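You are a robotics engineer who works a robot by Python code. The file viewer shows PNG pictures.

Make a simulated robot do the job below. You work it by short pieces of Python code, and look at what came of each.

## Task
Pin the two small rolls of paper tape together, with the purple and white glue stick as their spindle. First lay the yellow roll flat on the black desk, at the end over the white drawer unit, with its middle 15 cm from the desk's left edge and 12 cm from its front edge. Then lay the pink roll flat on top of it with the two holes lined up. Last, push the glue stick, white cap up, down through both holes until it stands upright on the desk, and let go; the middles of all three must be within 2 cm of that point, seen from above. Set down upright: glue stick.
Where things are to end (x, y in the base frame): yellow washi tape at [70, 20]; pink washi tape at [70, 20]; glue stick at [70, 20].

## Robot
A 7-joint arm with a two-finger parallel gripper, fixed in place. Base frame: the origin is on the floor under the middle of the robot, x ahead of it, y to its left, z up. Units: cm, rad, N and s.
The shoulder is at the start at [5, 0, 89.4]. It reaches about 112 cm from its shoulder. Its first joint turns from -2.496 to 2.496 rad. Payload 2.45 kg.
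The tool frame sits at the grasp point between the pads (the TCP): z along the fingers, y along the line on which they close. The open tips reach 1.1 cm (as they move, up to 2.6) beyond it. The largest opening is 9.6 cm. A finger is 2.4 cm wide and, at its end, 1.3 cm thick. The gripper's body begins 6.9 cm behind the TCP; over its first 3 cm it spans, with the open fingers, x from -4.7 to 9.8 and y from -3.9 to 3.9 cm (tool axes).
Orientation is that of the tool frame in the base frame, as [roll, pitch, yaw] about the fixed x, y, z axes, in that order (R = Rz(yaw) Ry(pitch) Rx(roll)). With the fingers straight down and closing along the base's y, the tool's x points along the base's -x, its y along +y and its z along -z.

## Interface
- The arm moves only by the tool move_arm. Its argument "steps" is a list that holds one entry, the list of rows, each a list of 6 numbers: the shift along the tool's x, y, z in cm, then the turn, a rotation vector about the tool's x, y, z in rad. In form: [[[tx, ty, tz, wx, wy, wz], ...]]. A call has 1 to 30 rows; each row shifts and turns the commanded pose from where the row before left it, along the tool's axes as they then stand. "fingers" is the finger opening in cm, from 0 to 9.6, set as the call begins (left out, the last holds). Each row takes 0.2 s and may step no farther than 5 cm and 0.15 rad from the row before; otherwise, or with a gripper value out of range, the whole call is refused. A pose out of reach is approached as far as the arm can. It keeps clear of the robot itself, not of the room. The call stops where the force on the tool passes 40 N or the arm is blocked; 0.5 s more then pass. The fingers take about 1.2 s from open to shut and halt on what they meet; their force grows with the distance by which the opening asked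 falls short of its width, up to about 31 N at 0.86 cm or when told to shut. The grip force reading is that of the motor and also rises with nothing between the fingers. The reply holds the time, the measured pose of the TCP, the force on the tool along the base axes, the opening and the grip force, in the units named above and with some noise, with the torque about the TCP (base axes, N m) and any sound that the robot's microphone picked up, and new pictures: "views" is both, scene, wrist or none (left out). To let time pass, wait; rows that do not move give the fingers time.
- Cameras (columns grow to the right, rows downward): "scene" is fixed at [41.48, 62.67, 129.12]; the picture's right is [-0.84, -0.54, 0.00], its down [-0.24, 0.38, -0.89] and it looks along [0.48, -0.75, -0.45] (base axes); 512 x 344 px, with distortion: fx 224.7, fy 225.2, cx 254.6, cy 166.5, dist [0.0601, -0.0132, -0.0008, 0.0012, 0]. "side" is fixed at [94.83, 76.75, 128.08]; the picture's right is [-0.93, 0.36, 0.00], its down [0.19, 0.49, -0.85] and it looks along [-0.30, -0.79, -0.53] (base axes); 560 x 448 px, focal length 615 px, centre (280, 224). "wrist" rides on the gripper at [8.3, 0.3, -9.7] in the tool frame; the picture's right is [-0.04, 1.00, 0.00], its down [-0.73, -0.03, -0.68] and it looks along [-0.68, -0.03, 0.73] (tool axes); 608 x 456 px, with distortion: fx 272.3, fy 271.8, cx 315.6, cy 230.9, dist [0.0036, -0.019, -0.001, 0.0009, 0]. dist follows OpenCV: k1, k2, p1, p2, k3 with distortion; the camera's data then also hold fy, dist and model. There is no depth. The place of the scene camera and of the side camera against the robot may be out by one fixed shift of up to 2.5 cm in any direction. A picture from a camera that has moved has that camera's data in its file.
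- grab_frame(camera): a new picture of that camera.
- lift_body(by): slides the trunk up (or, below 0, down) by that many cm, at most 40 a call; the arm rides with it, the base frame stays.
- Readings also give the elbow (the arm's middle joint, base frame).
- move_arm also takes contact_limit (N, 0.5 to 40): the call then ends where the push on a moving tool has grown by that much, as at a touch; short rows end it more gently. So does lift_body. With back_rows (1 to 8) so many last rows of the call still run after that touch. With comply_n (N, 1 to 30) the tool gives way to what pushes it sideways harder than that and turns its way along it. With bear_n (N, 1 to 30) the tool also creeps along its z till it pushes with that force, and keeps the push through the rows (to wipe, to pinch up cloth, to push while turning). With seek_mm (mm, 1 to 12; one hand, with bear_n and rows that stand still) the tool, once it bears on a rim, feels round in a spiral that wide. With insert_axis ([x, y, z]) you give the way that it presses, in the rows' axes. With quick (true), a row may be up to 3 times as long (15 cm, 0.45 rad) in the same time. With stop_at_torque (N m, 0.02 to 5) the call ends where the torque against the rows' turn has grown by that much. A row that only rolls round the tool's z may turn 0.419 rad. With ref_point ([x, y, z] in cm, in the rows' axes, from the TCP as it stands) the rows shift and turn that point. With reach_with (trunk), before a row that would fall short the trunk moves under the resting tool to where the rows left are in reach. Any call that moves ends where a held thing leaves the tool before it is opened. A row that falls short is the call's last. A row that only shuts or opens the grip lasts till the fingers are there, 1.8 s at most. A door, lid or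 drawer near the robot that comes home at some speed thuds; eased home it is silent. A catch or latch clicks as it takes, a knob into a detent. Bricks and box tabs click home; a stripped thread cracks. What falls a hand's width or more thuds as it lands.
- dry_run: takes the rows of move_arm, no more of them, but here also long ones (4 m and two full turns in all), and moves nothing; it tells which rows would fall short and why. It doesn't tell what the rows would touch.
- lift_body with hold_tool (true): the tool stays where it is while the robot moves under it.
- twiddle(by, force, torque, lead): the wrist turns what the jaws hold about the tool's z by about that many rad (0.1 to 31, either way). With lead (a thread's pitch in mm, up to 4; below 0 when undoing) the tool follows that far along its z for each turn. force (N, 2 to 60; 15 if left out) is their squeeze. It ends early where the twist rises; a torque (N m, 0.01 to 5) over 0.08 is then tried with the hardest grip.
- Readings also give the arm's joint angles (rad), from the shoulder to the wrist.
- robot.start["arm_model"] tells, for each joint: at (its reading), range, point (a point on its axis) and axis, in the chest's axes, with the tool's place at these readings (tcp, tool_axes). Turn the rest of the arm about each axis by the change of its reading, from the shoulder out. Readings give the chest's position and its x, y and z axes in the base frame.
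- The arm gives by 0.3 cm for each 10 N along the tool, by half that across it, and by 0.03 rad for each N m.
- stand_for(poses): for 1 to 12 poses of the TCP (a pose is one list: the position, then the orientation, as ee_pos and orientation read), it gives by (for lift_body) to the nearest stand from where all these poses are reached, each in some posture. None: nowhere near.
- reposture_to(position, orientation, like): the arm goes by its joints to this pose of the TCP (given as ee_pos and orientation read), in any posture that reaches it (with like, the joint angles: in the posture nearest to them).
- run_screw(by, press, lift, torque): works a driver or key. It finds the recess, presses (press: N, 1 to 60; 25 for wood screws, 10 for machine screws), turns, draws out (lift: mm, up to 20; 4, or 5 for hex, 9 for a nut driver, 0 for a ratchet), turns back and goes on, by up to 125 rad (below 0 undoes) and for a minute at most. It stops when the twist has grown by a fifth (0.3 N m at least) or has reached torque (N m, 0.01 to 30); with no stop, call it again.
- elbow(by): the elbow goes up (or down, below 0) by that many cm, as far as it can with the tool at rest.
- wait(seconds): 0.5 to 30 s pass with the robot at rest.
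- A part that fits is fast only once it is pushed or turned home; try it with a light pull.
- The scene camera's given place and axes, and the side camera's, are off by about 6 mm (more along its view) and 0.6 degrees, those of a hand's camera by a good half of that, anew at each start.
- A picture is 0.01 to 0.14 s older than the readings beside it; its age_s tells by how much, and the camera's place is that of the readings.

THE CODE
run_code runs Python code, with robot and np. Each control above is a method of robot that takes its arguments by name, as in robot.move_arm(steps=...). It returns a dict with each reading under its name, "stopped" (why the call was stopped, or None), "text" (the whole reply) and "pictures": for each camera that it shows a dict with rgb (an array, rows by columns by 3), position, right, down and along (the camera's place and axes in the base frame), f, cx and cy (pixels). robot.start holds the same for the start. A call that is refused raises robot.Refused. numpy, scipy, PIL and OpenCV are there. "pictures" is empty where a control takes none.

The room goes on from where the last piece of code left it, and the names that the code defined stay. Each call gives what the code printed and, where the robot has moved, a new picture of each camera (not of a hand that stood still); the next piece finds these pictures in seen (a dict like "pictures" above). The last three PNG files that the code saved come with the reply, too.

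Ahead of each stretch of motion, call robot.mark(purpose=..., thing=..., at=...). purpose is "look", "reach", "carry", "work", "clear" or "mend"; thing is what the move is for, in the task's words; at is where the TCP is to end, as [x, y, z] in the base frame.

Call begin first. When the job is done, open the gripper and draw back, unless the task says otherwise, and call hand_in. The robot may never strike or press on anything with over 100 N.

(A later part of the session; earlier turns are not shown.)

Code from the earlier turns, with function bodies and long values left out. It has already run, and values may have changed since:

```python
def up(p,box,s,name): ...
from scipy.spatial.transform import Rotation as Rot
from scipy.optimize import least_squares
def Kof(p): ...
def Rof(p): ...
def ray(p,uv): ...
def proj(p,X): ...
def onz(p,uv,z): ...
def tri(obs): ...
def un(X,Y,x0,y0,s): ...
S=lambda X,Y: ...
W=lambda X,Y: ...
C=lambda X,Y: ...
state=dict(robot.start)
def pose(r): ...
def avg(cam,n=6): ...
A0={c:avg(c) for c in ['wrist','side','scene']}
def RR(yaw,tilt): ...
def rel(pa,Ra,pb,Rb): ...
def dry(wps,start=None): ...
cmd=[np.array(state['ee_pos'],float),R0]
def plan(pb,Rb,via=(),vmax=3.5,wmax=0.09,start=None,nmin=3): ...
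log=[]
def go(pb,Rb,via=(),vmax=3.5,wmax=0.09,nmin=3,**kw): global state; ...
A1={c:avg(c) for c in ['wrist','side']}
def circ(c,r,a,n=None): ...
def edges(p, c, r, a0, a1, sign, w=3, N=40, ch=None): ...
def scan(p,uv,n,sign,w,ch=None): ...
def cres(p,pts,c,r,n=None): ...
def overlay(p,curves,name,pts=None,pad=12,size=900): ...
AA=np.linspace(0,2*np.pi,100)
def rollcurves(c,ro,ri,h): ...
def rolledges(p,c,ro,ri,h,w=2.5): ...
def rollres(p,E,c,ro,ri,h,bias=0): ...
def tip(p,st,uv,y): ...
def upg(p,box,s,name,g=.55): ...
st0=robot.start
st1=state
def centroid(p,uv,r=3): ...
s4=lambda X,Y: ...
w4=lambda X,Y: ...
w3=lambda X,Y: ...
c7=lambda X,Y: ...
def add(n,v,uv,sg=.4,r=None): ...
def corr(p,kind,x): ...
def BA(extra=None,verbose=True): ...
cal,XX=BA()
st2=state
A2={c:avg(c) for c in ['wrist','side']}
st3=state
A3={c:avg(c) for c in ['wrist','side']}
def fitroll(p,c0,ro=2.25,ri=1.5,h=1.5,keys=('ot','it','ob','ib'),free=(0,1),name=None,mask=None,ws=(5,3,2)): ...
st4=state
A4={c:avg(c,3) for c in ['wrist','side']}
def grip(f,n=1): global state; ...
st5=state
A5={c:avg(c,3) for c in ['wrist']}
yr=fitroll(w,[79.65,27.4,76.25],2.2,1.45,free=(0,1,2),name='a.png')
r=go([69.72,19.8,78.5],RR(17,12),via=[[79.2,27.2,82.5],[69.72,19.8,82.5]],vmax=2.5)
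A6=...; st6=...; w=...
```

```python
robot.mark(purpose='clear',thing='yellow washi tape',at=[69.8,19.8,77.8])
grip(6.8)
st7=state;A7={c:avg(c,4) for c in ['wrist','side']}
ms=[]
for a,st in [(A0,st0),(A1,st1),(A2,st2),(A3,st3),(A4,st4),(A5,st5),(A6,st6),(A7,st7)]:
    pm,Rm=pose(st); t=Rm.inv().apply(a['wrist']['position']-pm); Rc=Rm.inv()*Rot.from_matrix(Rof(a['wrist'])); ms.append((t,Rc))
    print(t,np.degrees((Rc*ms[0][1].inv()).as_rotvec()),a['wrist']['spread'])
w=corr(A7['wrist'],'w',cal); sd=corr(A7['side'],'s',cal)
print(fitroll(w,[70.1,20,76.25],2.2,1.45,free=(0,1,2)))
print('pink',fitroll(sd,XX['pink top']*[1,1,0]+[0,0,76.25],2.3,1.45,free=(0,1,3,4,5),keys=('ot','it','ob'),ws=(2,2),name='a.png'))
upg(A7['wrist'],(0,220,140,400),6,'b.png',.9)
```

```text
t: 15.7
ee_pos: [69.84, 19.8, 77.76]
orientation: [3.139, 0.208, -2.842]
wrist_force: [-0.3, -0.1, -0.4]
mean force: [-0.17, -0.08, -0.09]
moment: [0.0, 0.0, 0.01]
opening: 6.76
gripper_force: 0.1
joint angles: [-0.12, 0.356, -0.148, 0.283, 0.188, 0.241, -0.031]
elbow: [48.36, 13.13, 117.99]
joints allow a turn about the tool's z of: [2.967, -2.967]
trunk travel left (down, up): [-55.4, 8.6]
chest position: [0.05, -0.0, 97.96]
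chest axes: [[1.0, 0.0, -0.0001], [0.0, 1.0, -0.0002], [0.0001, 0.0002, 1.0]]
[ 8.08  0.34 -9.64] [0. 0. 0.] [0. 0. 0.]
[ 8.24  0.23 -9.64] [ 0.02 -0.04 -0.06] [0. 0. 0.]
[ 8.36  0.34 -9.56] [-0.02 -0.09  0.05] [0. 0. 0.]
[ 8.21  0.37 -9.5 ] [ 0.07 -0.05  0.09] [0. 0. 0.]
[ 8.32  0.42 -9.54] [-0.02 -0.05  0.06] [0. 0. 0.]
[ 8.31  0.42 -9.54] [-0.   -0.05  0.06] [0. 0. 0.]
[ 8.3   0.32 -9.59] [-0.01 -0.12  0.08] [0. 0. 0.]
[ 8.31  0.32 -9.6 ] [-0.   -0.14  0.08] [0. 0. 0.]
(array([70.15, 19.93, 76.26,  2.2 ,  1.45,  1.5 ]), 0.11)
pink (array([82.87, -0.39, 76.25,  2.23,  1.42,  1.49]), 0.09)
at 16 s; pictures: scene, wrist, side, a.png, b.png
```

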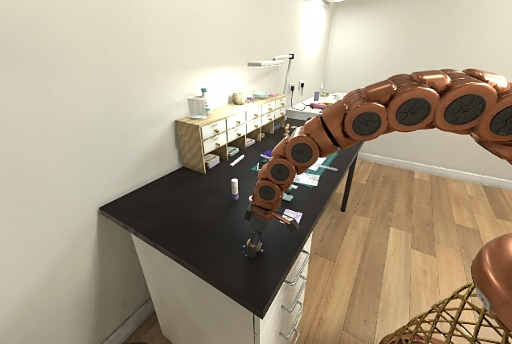

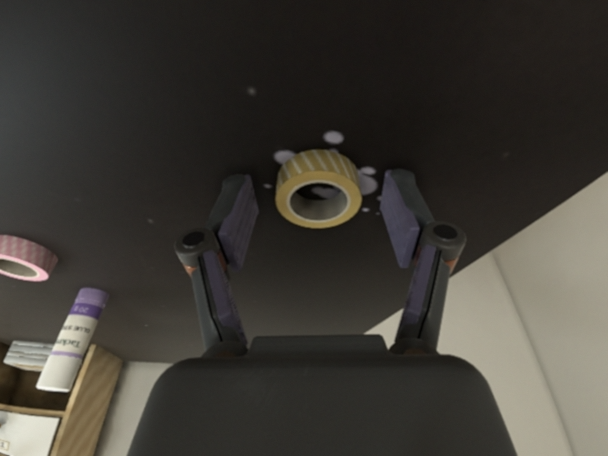

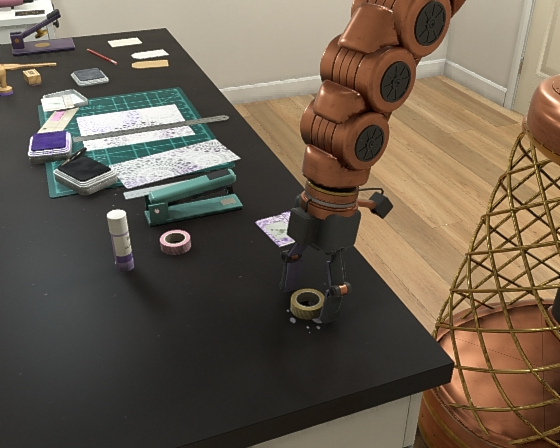

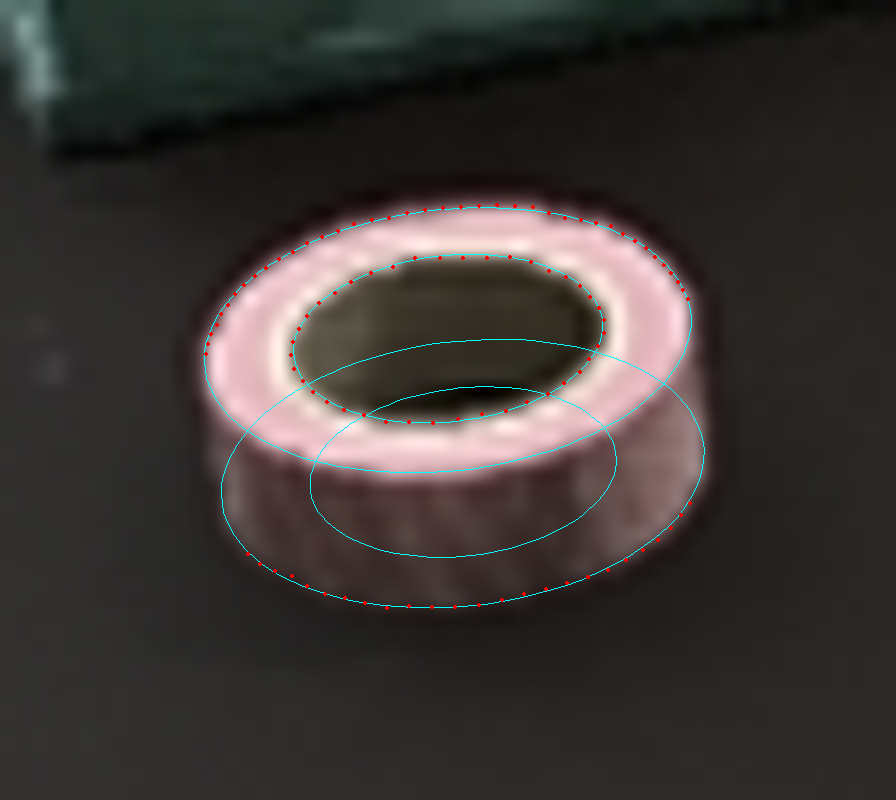

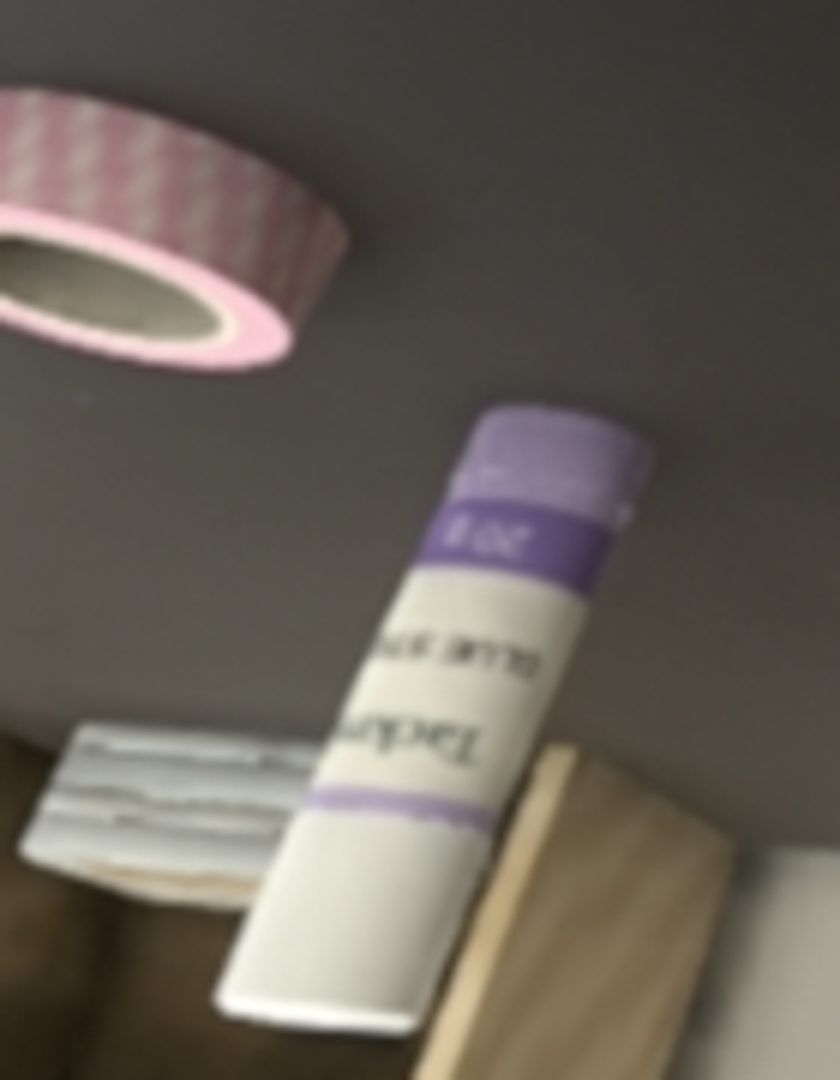

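```python
robot.mark(purpose='reach',thing='pink washi tape',at=[82.4,-0.43,77.8])
cmd[0]=pose(state)[0]
go([81.8,-0.48,81.5],RR(5,12),via=[[69.6,19.8,88],[79.8,-0.3,88]],vmax=3.5)
st8=state;A8={c:avg(c,3) for c in ['wrist','side']}
w=corr(A8['wrist'],'w',cal); sd=corr(A8['side'],'s',cal)
print('pink',fitroll(w,[82.85,-.39,76.25],2.2,1.45,free=(0,1,3,4,5),name='a.png'))
print('yellow',fitroll(sd,[70.15,19.93,76.25],2.2,1.45,free=(0,1,3,4),keys=('ot','it'),ws=(2,2),name='b.png'))
```

```text
t: 18.7
ee_pos: [81.73, -0.51, 81.41]
orientation: [3.139, 0.21, -3.059]
wrist_force: [-0.7, 0.1, 0.6]
moment: [0.0, -0.03, -0.06]
opening: 6.76
gripper_force: 0.1
joint angles: [0.065, 0.445, -0.033, 0.103, 0.04, 0.394, -0.094]
elbow: [54.55, -1.11, 114.11]
joints allow a turn about the tool's z of: [3.142, -2.967]
trunk travel left (down, up): [-55.4, 8.6]
chest position: [0.05, -0.01, 97.96]
chest axes: [[1.0, 0.0, -0.0001], [0.0, 1.0, -0.0001], [0.0001, 0.0001, 1.0]]
err [-0.07 -0.03 -0.09] [ 0.15 -0.02 -0.24]
pink (array([82.9 , -0.48, 76.25,  2.21,  1.45,  1.5 ]), 0.08)
yellow (array([70.16, 19.92, 76.25,  2.22,  1.44,  1.5 ]), 0.02)
at 19 s; pictures: scene, wrist, side, a.png, b.png
```

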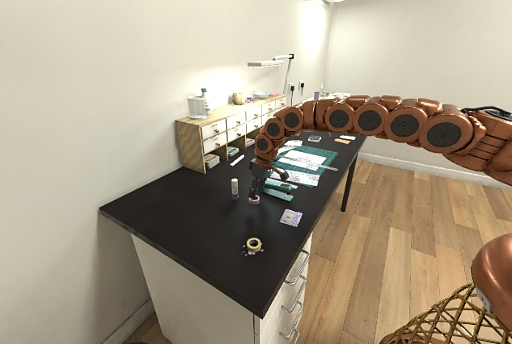

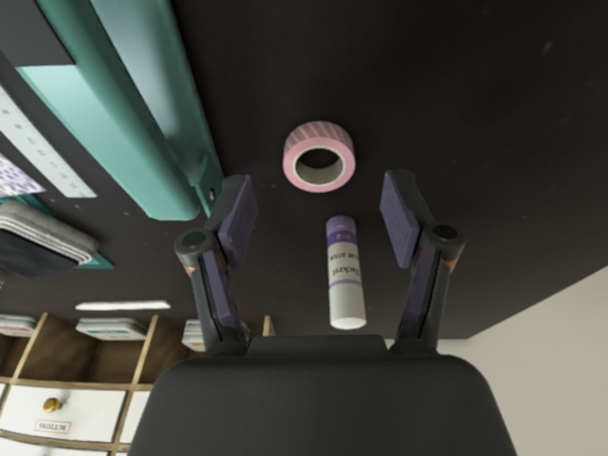

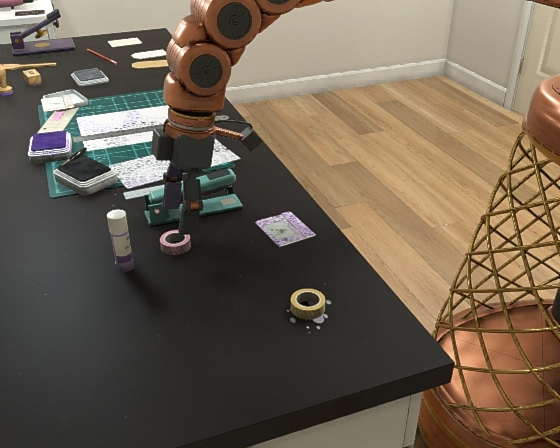

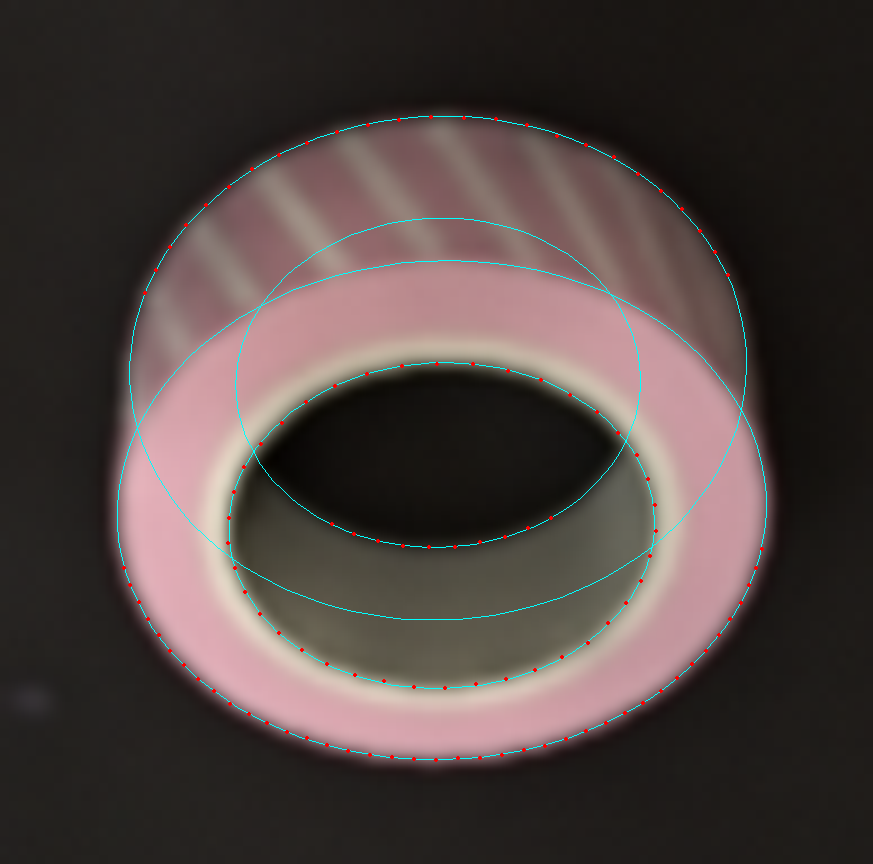

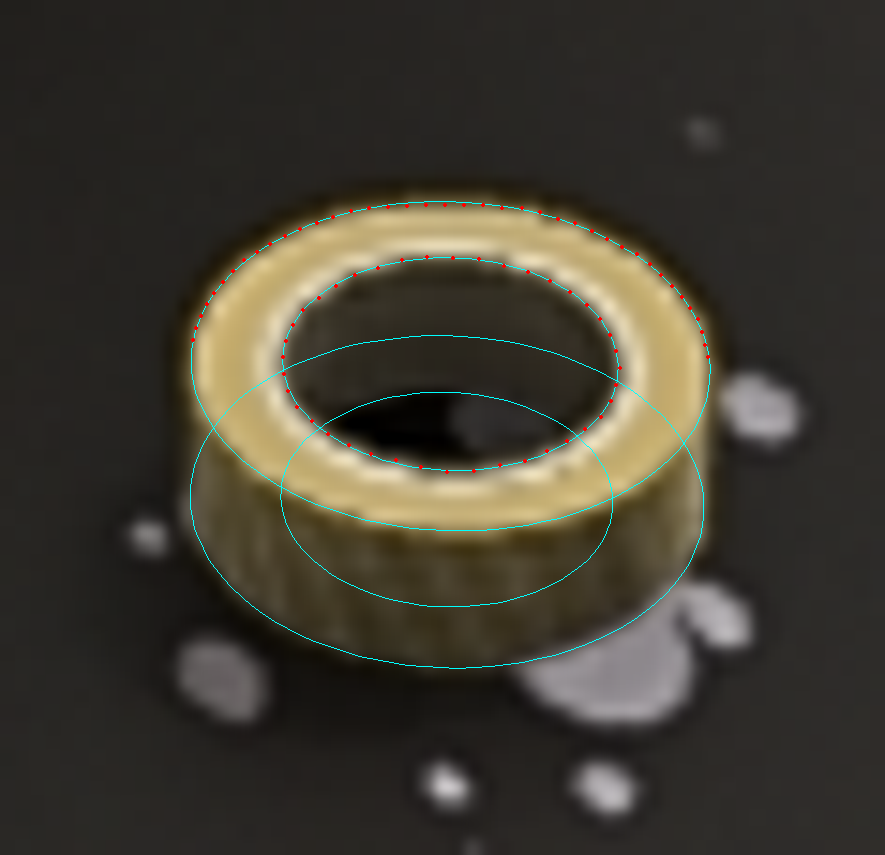

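```python
r=go([82.55,-0.48,77.87],RR(5,12),vmax=1.5,contact_limit=5)
w=corr(avg('wrist',2),'w',cal)
q=fitroll(w,[82.88,-.45,76.25],2.2,1.45,free=(0,1));print(q)
if r and not r['stopped'] and q[1]<.3 and np.linalg.norm(q[0][:2]-[82.88,-.45])<.3:
    grip(3.95)
    st9=state;A9={c:avg(c,3) for c in ['wrist']}
    w=corr(A9['wrist'],'w',cal)
    print(fitroll(w,q[0][:3],2.2,1.45,free=(0,1,2),name='a.png'))
```

```text
t: 20.7
ee_pos: [82.42, -0.65, 77.91]
orientation: [3.139, 0.212, -3.059]
wrist_force: [0.0, -0.6, 0.2]
moment: [-0.01, 0.04, -0.01]
opening: 6.76
gripper_force: 0.0
joint angles: [0.063, 0.473, -0.033, 0.087, 0.033, 0.387, -0.093]
elbow: [55.28, -1.22, 110.66]
joints allow a turn about the tool's z of: [3.142, -2.967]
trunk travel left (down, up): [-55.4, 8.6]
chest position: [0.05, -0.01, 97.96]
chest axes: [[1.0, 0.0, -0.0001], [0.0, 1.0, -0.0001], [0.0001, 0.0001, 1.0]]
err [-0.13 -0.17  0.04] [ 0.16 -0.13 -0.24]
(array([82.91, -0.36, 76.25,  2.2 ,  1.45,  1.5 ]), 0.1)
t: 21.4
ee_pos: [82.42, -0.64, 77.89]
orientation: [3.139, 0.212, -3.059]
wrist_force: [0.1, -0.4, 0.3]
mean force: [-0.04, 0.33, 0.0]
moment: [0.0, 0.0, 0.03]
opening: 4.41
gripper_force: 12.1
joint angles: [0.063, 0.475, -0.033, 0.087, 0.033, 0.387, -0.093]
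elbow: [55.28, -1.22, 110.66]
joints allow a turn about the tool's z of: [3.142, -2.967]
trunk travel left (down, up): [-55.4, 8.6]
chest position: [0.05, -0.01, 97.96]
chest axes: [[1.0, 0.0, -0.0001], [0.0, 1.0, -0.0001], [0.0001, 0.0001, 1.0]]
(array([82.91, -0.38, 76.25,  2.2 ,  1.45,  1.5 ]), 0.1)
at 21 s; pictures: scene, wrist, side, a.png
```

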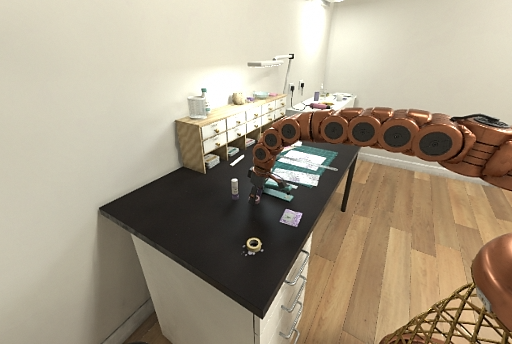

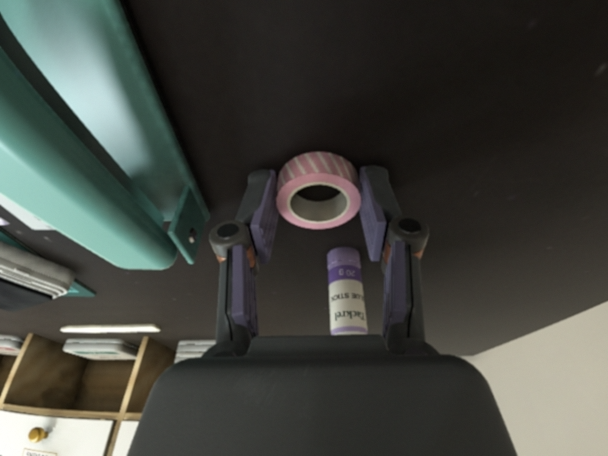

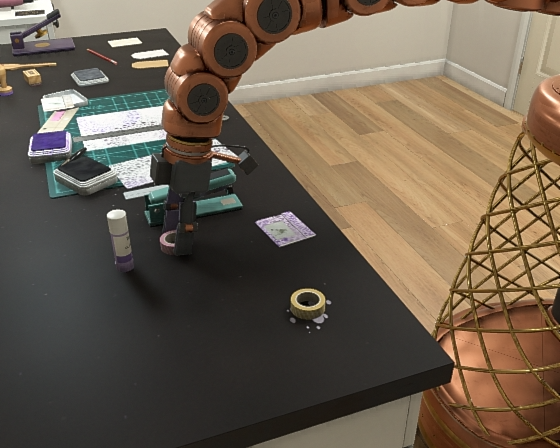

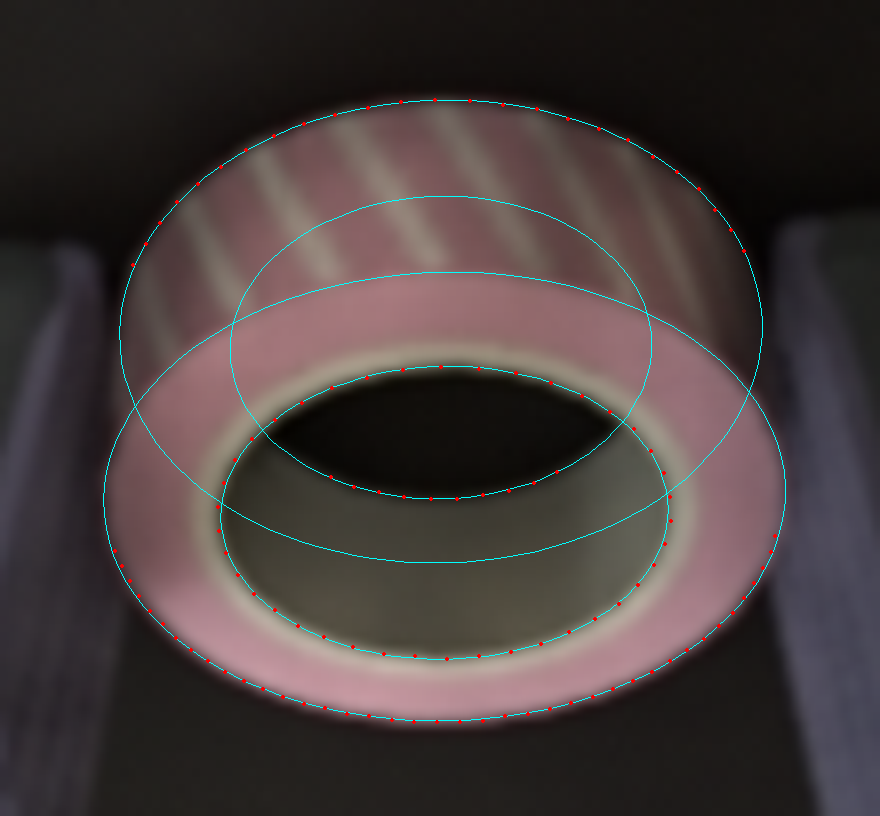

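```python
robot.mark(purpose='carry',thing='pink washi tape',at=[69.78,19.78,79.3])
go([69.78,19.8,80.6],RR(17,12),via=[[81.5,-0.3,86],[69.8,19.8,86.5]],vmax=3.3)
st10=state;A10={c:avg(c,4) for c in ['wrist','side']}
w=corr(A10['wrist'],'w',cal); sd=corr(A10['side'],'s',cal)
pk=fitroll(w,pose(state)[0]+[.38,.17,-1.55],2.2,1.45,free=(0,1,2),keys=('ot','it'),name='a.png');print('pink',pk)
yl=fitroll(w,[70.15,19.93,76.25],2.2,1.45,free=(0,1),keys=('ob',),name='b.png',ws=(3,2));print('yellow',yl)
print('pink side',fitroll(sd,pk[0][:3],2.22,1.44,free=(0,1),keys=('ot','it'),ws=(2,2),name='c.png'))
```

```text
t: 24.4
ee_pos: [69.8, 19.91, 80.35]
orientation: [3.139, 0.215, -2.841]
wrist_force: [1.1, -0.3, -0.3]
moment: [0.0, 0.0, -0.02]
opening: 4.41
gripper_force: 12.3
joint angles: [-0.127, 0.34, -0.145, 0.284, 0.19, 0.253, -0.031]
elbow: [47.74, 13.36, 120.2]
joints allow a turn about the tool's z of: [2.967, -2.967]
trunk travel left (down, up): [-55.4, 8.6]
chest position: [0.05, -0.0, 97.96]
chest axes: [[1.0, 0.0, -0.0001], [0.0, 1.0, -0.0002], [0.0001, 0.0002, 1.0]]
err [ 0.02  0.11 -0.25] [ 0.23 -0.26  0.25]
pink (array([70.36, 20.  , 78.81,  2.2 ,  1.45,  1.5 ]), 0.11)
yellow (array([70.2 , 19.82, 76.25,  2.2 ,  1.45,  1.5 ]), 0.17)
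pink side (array([70.35, 20.08, 78.81,  2.22,  1.44,  1.5 ]), 0.11)
at 24 s; pictures: scene, wrist, side, a.png, b.png, c.png
```

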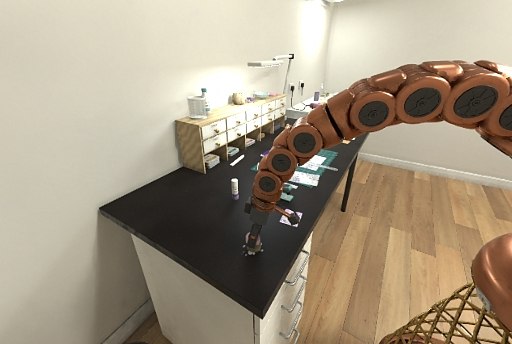

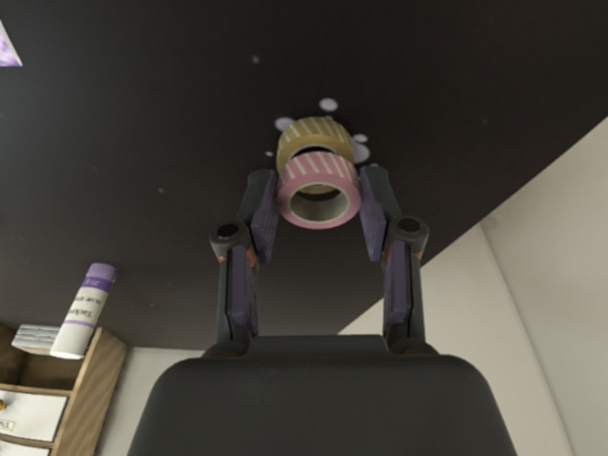

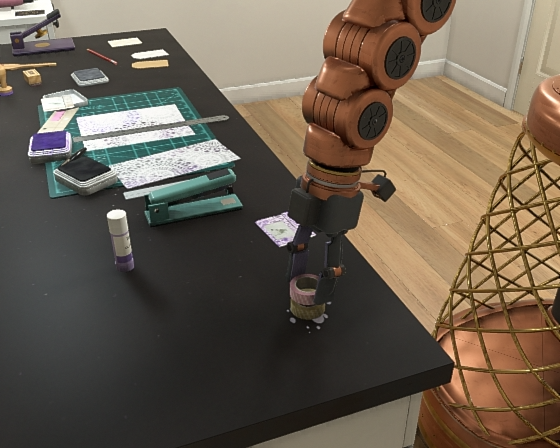

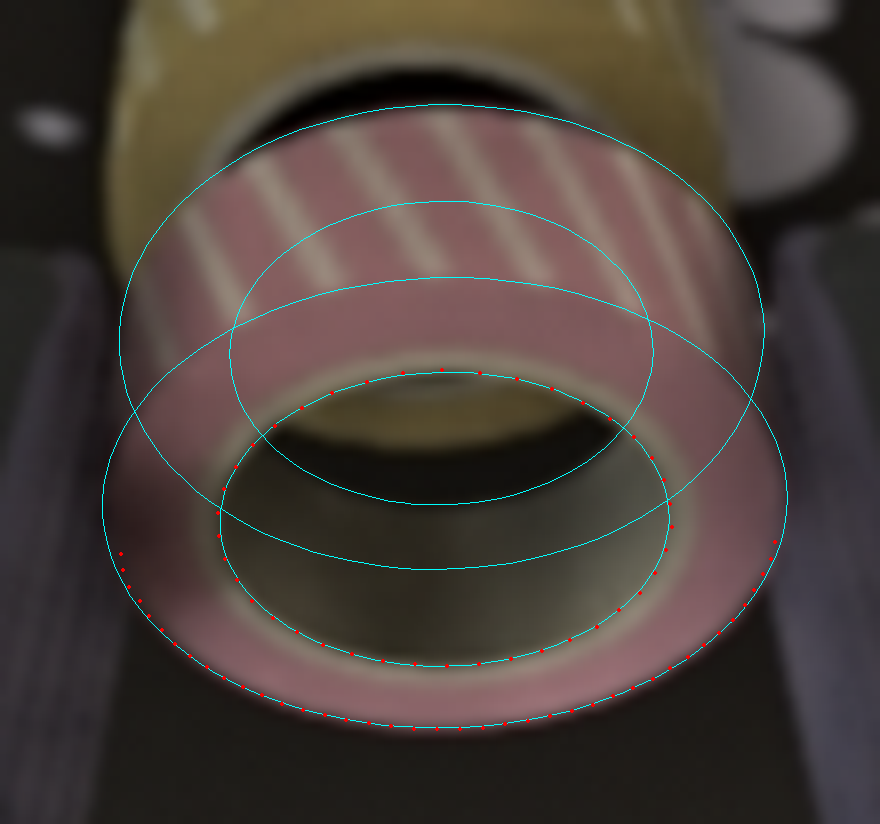

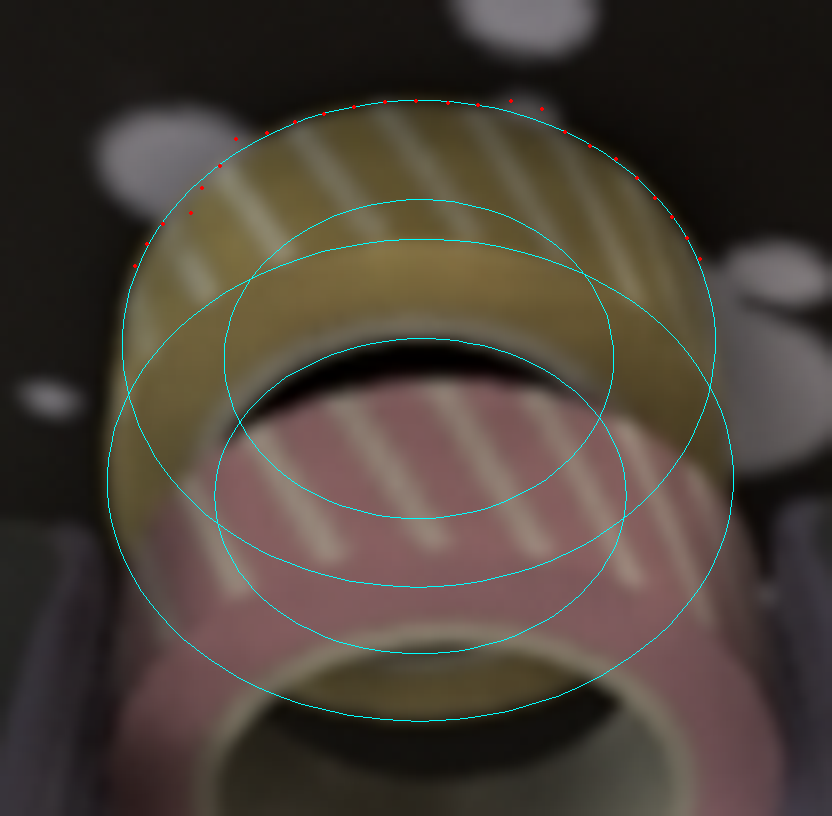

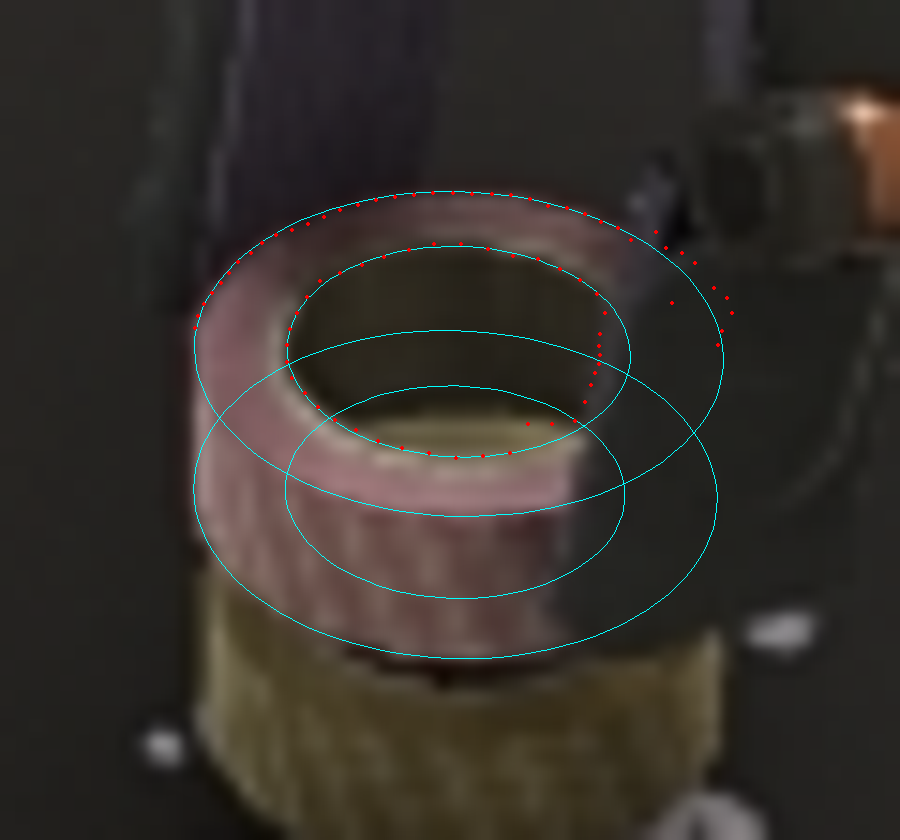

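```python
go(cmd[0]+[-.18,-.17,-.78],RR(17,12),vmax=.5)
def pair():
    global w,sd,pk,yl
    w=corr(avg('wrist',4),'w',cal); sd=corr(avg('side',3),'s',cal)
    pk=fitroll(w,pose(state)[0]+[.5,.12,-1.55],2.2,1.45,free=(0,1,2),keys=('ot','it'),name='a.png');print('pink',pk)
    yl=fitroll(w,[70.15,19.9,76.25],2.2,1.45,free=(0,1),keys=('ob',),name='b.png',ws=(3,2));print('yellow',yl)
    print('pink side',fitroll(sd,pk[0][:3],2.22,1.44,free=(0,1),keys=('ot','it'),ws=(2,2)))
pair()
```

```text
t: 25.4
ee_pos: [69.77, 19.48, 79.7]
orientation: [3.141, 0.213, -2.845]
wrist_force: [-0.1, 0.0, -0.3]
moment: [-0.01, 0.01, 0.0]
opening: 4.41
gripper_force: 12.1
joint angles: [-0.127, 0.34, -0.143, 0.288, 0.192, 0.246, -0.037]
elbow: [47.76, 13.52, 119.63]
joints allow a turn about the tool's z of: [2.967, -2.967]
trunk travel left (down, up): [-55.4, 8.6]
chest position: [0.05, -0.0, 97.96]
chest axes: [[1.0, 0.0, -0.0001], [0.0, 1.0, -0.0002], [0.0001, 0.0002, 1.0]]
err [ 0.17 -0.15 -0.12] [ 0.09 -0.19  0.  ]
pink (array([70.09, 19.83, 78.17,  2.2 ,  1.45,  1.5 ]), 0.11)
yellow (array([70.1 , 19.89, 76.25,  2.2 ,  1.45,  1.5 ]), 0.2)
pink side (array([70.18, 19.86, 78.17,  2.22,  1.44,  1.5 ]), 0.11)
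at 25 s; pictures: scene, wrist, side, a.png, b.png
```

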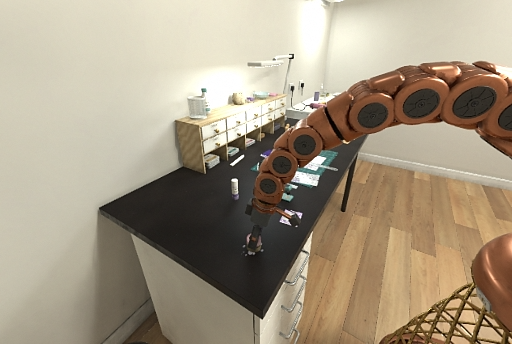

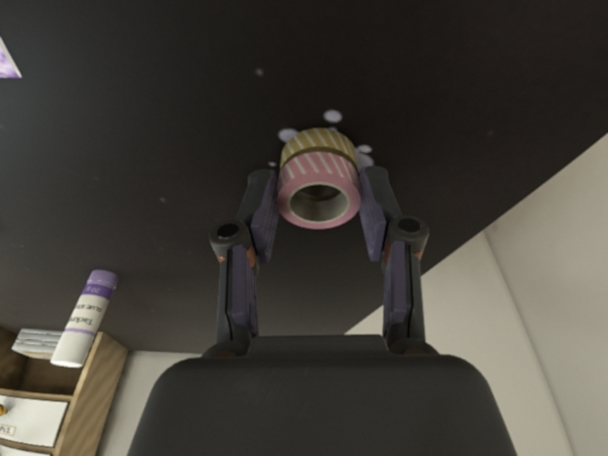

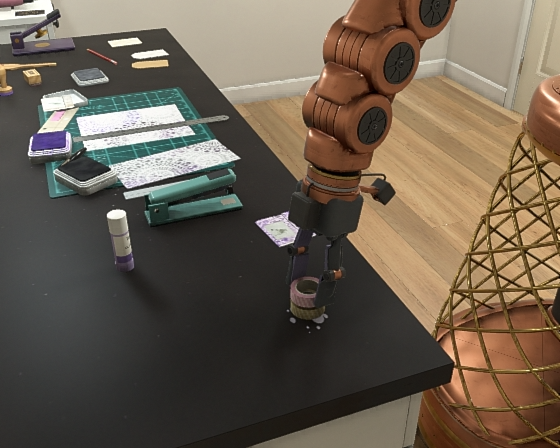

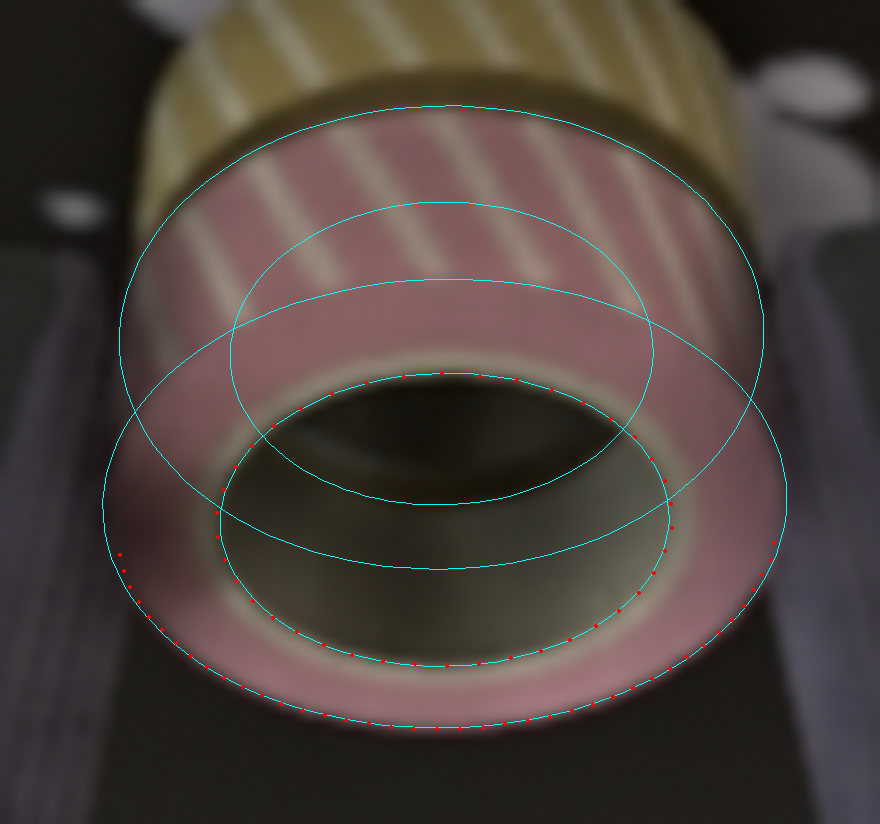

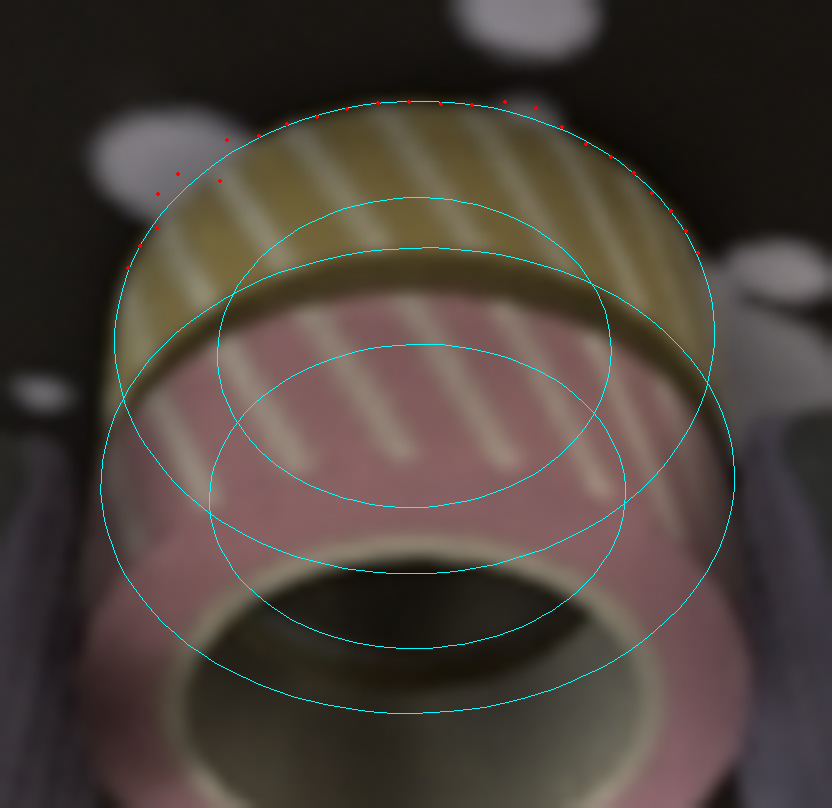

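```python
go(cmd[0]+[-.01,.05,-.47],RR(17,12),vmax=.2,contact_limit=3)
pair()
```

```text
t: 26.5
ee_pos: [69.58, 19.75, 79.16]
orientation: [-3.14, 0.213, -2.845]
wrist_force: [0.5, 0.6, 0.2]
moment: [-0.01, 0.03, -0.04]
opening: 4.41
gripper_force: 12.3
joint angles: [-0.129, 0.344, -0.145, 0.288, 0.192, 0.244, -0.031]
elbow: [47.68, 13.36, 119.36]
joints allow a turn about the tool's z of: [2.967, -2.967]
trunk travel left (down, up): [-55.4, 8.6]
chest position: [0.04, -0.0, 97.96]
chest axes: [[1.0, 0.0, 0.0], [0.0, 1.0, -0.0002], [0.0, 0.0002, 1.0]]
err [-0.01  0.07 -0.19] [-0.03 -0.22 -0.03]
pink (array([70.13, 19.93, 77.83,  2.2 ,  1.45,  1.5 ]), 0.11)
yellow (array([70.25, 19.88, 76.25,  2.2 ,  1.45,  1.5 ]), 0.11)
pink side (array([70.16, 20.07, 77.83,  2.22,  1.44,  1.5 ]), 0.12)
at 27 s; pictures: scene, wrist, side, a.png, b.png
```

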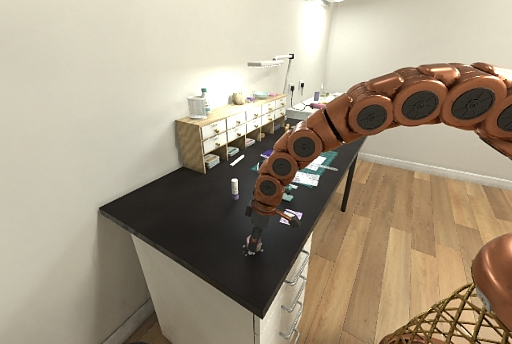

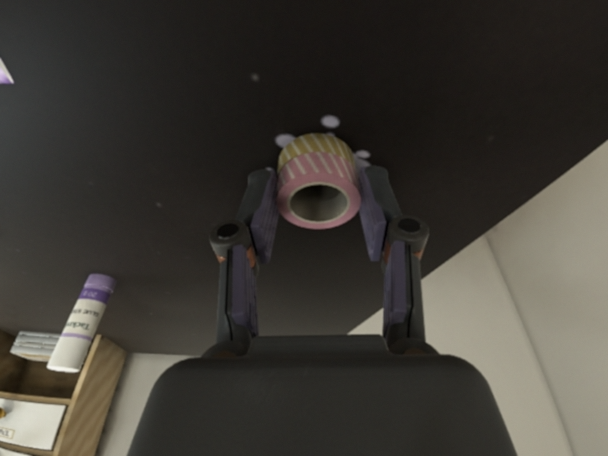

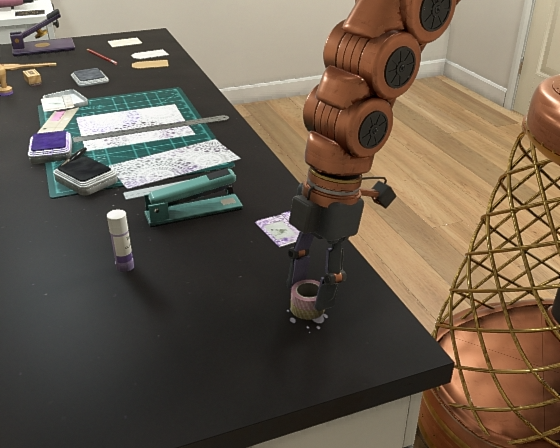

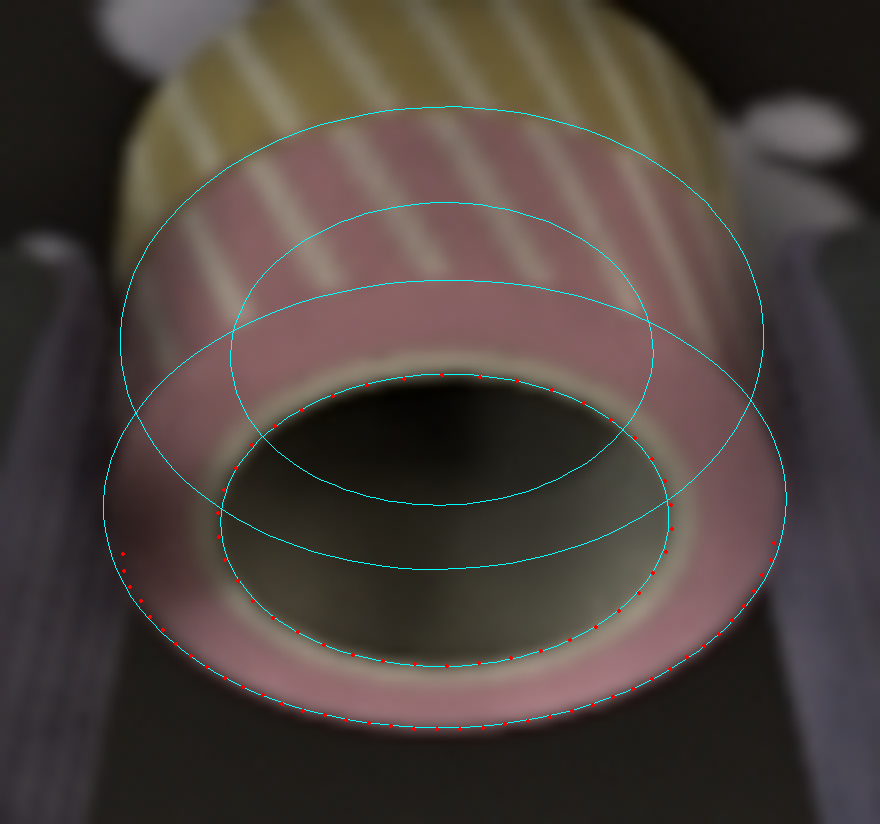

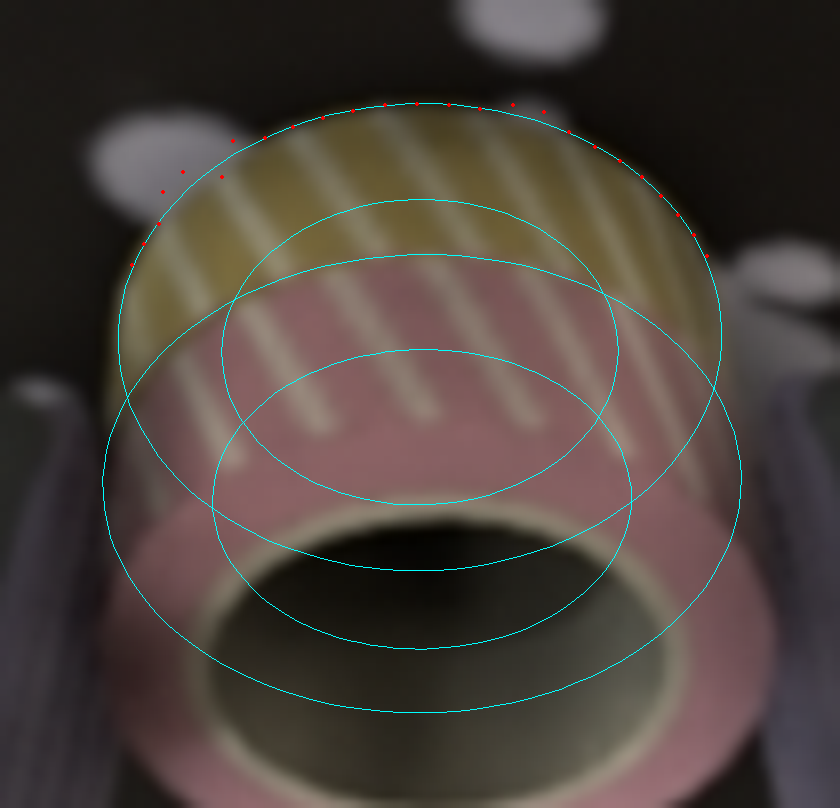

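```python
def sil(p,b,ax,r,hs):
    ax=np.array(ax,float); ax/=np.linalg.norm(ax)
    d=np.array(p['position'])-b; d-=ax*(d@ax); D=np.linalg.norm(d); e1=d/D; e2=np.cross(ax,e1)
    ca=r/D; sa=np.sqrt(1-ca*ca)
    return [np.array([b+h*ax+r*(ca*e1+sg*sa*e2) for h in hs]) for sg in(1,-1)]
def siledges(p,b,ax,r,hs,w=3,ch=None):
    out=[]
    for L in sil(p,b,ax,r,hs):
        uv=proj(p,L); t=uv[-1]-uv[0]; n=np.array([t[1],-t[0]])/np.linalg.norm(t)
        n*=np.sign(n@(uv[0]-proj(p,b+hs[0]*np.array(ax))[0]))
        out.append(scan(p,uv,np.tile(n,(len(uv),1)),-1,w,ch))
    return out
def silres(p,E,b,ax,r):
    rs=[]
    for L,e in zip(sil(p,b,ax,r,[0,3]),E):
        uv=proj(p,L); t=uv[1]-uv[0]; t/=np.linalg.norm(t); rs.append((e-uv[0])@[t[1],-t[0]])
    return np.concatenate(rs)
ps=[corr(A8['wrist'],'w',cal),corr(A9['wrist'],'w',cal),corr(A10['wrist'],'w',cal),corr(A7['wrist'],'w',cal),corr(A0['side'],'s',cal)]
for lo,hi,use in [(.2,1.1,[0,1,2,3]),(2.6,5.2,[0,1,2,3]),(6.2,8.2,[0,2,3,4])]:
    x=np.array([90.75,1.95,1.25])
    for wd in (4,2):
        Es=[siledges(ps[i],np.r_[x[:2],74.75],[0,0,1],x[2],np.linspace(lo,hi,8),wd) for i in use]
        s=least_squares(lambda x:np.concatenate([silres(ps[i],E,np.r_[x[:2],74.75],[0,0,1],x[2]) for i,E in zip(use,Es)]),x,loss='soft_l1'); x=s.x
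    print(lo,hi,x.round(3).tolist(),np.std(s.fun))
G=np.r_[x[:2],74.75]
for i,n in [(0,'a.png'),(1,'b.png')]:
    overlay(ps[i],[circ(G+[0,0,h],1.25,AA) for h in (0,8.6)]+sil(ps[i],G,[0,0,1],1.25,[0,8.6]),n)
```

```text
0.2 1.1 [90.867, 1.97, 1.276] 0.5552557888717913
2.6 5.2 [90.867, 1.966, 1.243] 0.5946365705266847
6.2 8.2 [90.906, 1.963, 1.251] 0.7187217531116679
at 27 s; pictures: a.png, b.png
```

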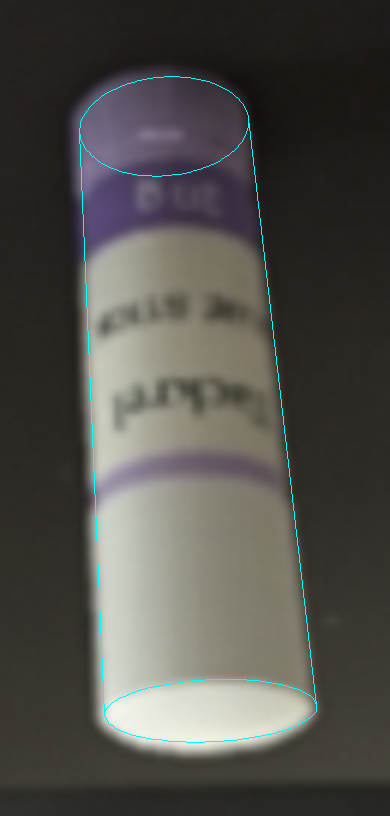

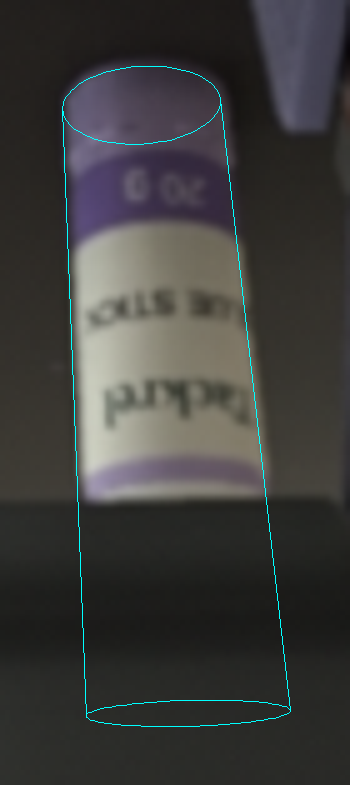

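```python
robot.mark(purpose='clear',thing='pink washi tape',at=[69.6,19.7,79.2])
grip(6.5)
pair()
print(dry([([69.6,19.7,85],RR(17,12)),([86.5,2,87.5],RR(2,30)),([90.6,1.95,81.8],RR(2,30)),([89.5,1.95,87],RR(2,30)),([70,19.9,87],RR(17,30)),([70,19.9,81.5],RR(17,30))]))
for t in [26,27,28,30,32]:
    print(t,dry([([86.5,2,87.5],RR(2,t)),([90.8,1.95,81.8],RR(2,t)),([90.8,1.95,85],RR(2,t))])[:150])
```

```text
t: 27.3
ee_pos: [69.58, 19.77, 79.14]
orientation: [-3.14, 0.213, -2.845]
wrist_force: [-0.9, 0.3, -0.6]
mean force: [0.08, -0.1, 0.48]
moment: [-0.02, -0.02, 0.0]
opening: 6.51
gripper_force: 0.0
joint angles: [-0.129, 0.344, -0.145, 0.288, 0.192, 0.244, -0.031]
elbow: [47.68, 13.36, 119.36]
joints allow a turn about the tool's z of: [2.967, -2.967]
trunk travel left (down, up): [-55.4, 8.6]
chest position: [0.05, -0.0, 97.96]
chest axes: [[1.0, 0.0, -0.0001], [0.0, 1.0, -0.0002], [0.0001, 0.0002, 1.0]]
pink (array([70.14, 19.94, 77.84,  2.2 ,  1.45,  1.5 ]), 0.1)
yellow (array([70.25, 19.86, 76.25,  2.2 ,  1.45,  1.5 ]), 0.15)
pink side (array([70.17, 20.14, 77.84,  2.22,  1.44,  1.5 ]), 0.1)
every row is in reach
26 every row is in reach
27 every row is in reach
28 every row is in reach
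30 every row is in reach
32 every row is in reach
at 27 s; pictures: scene, wrist, side, a.png, b.png
```

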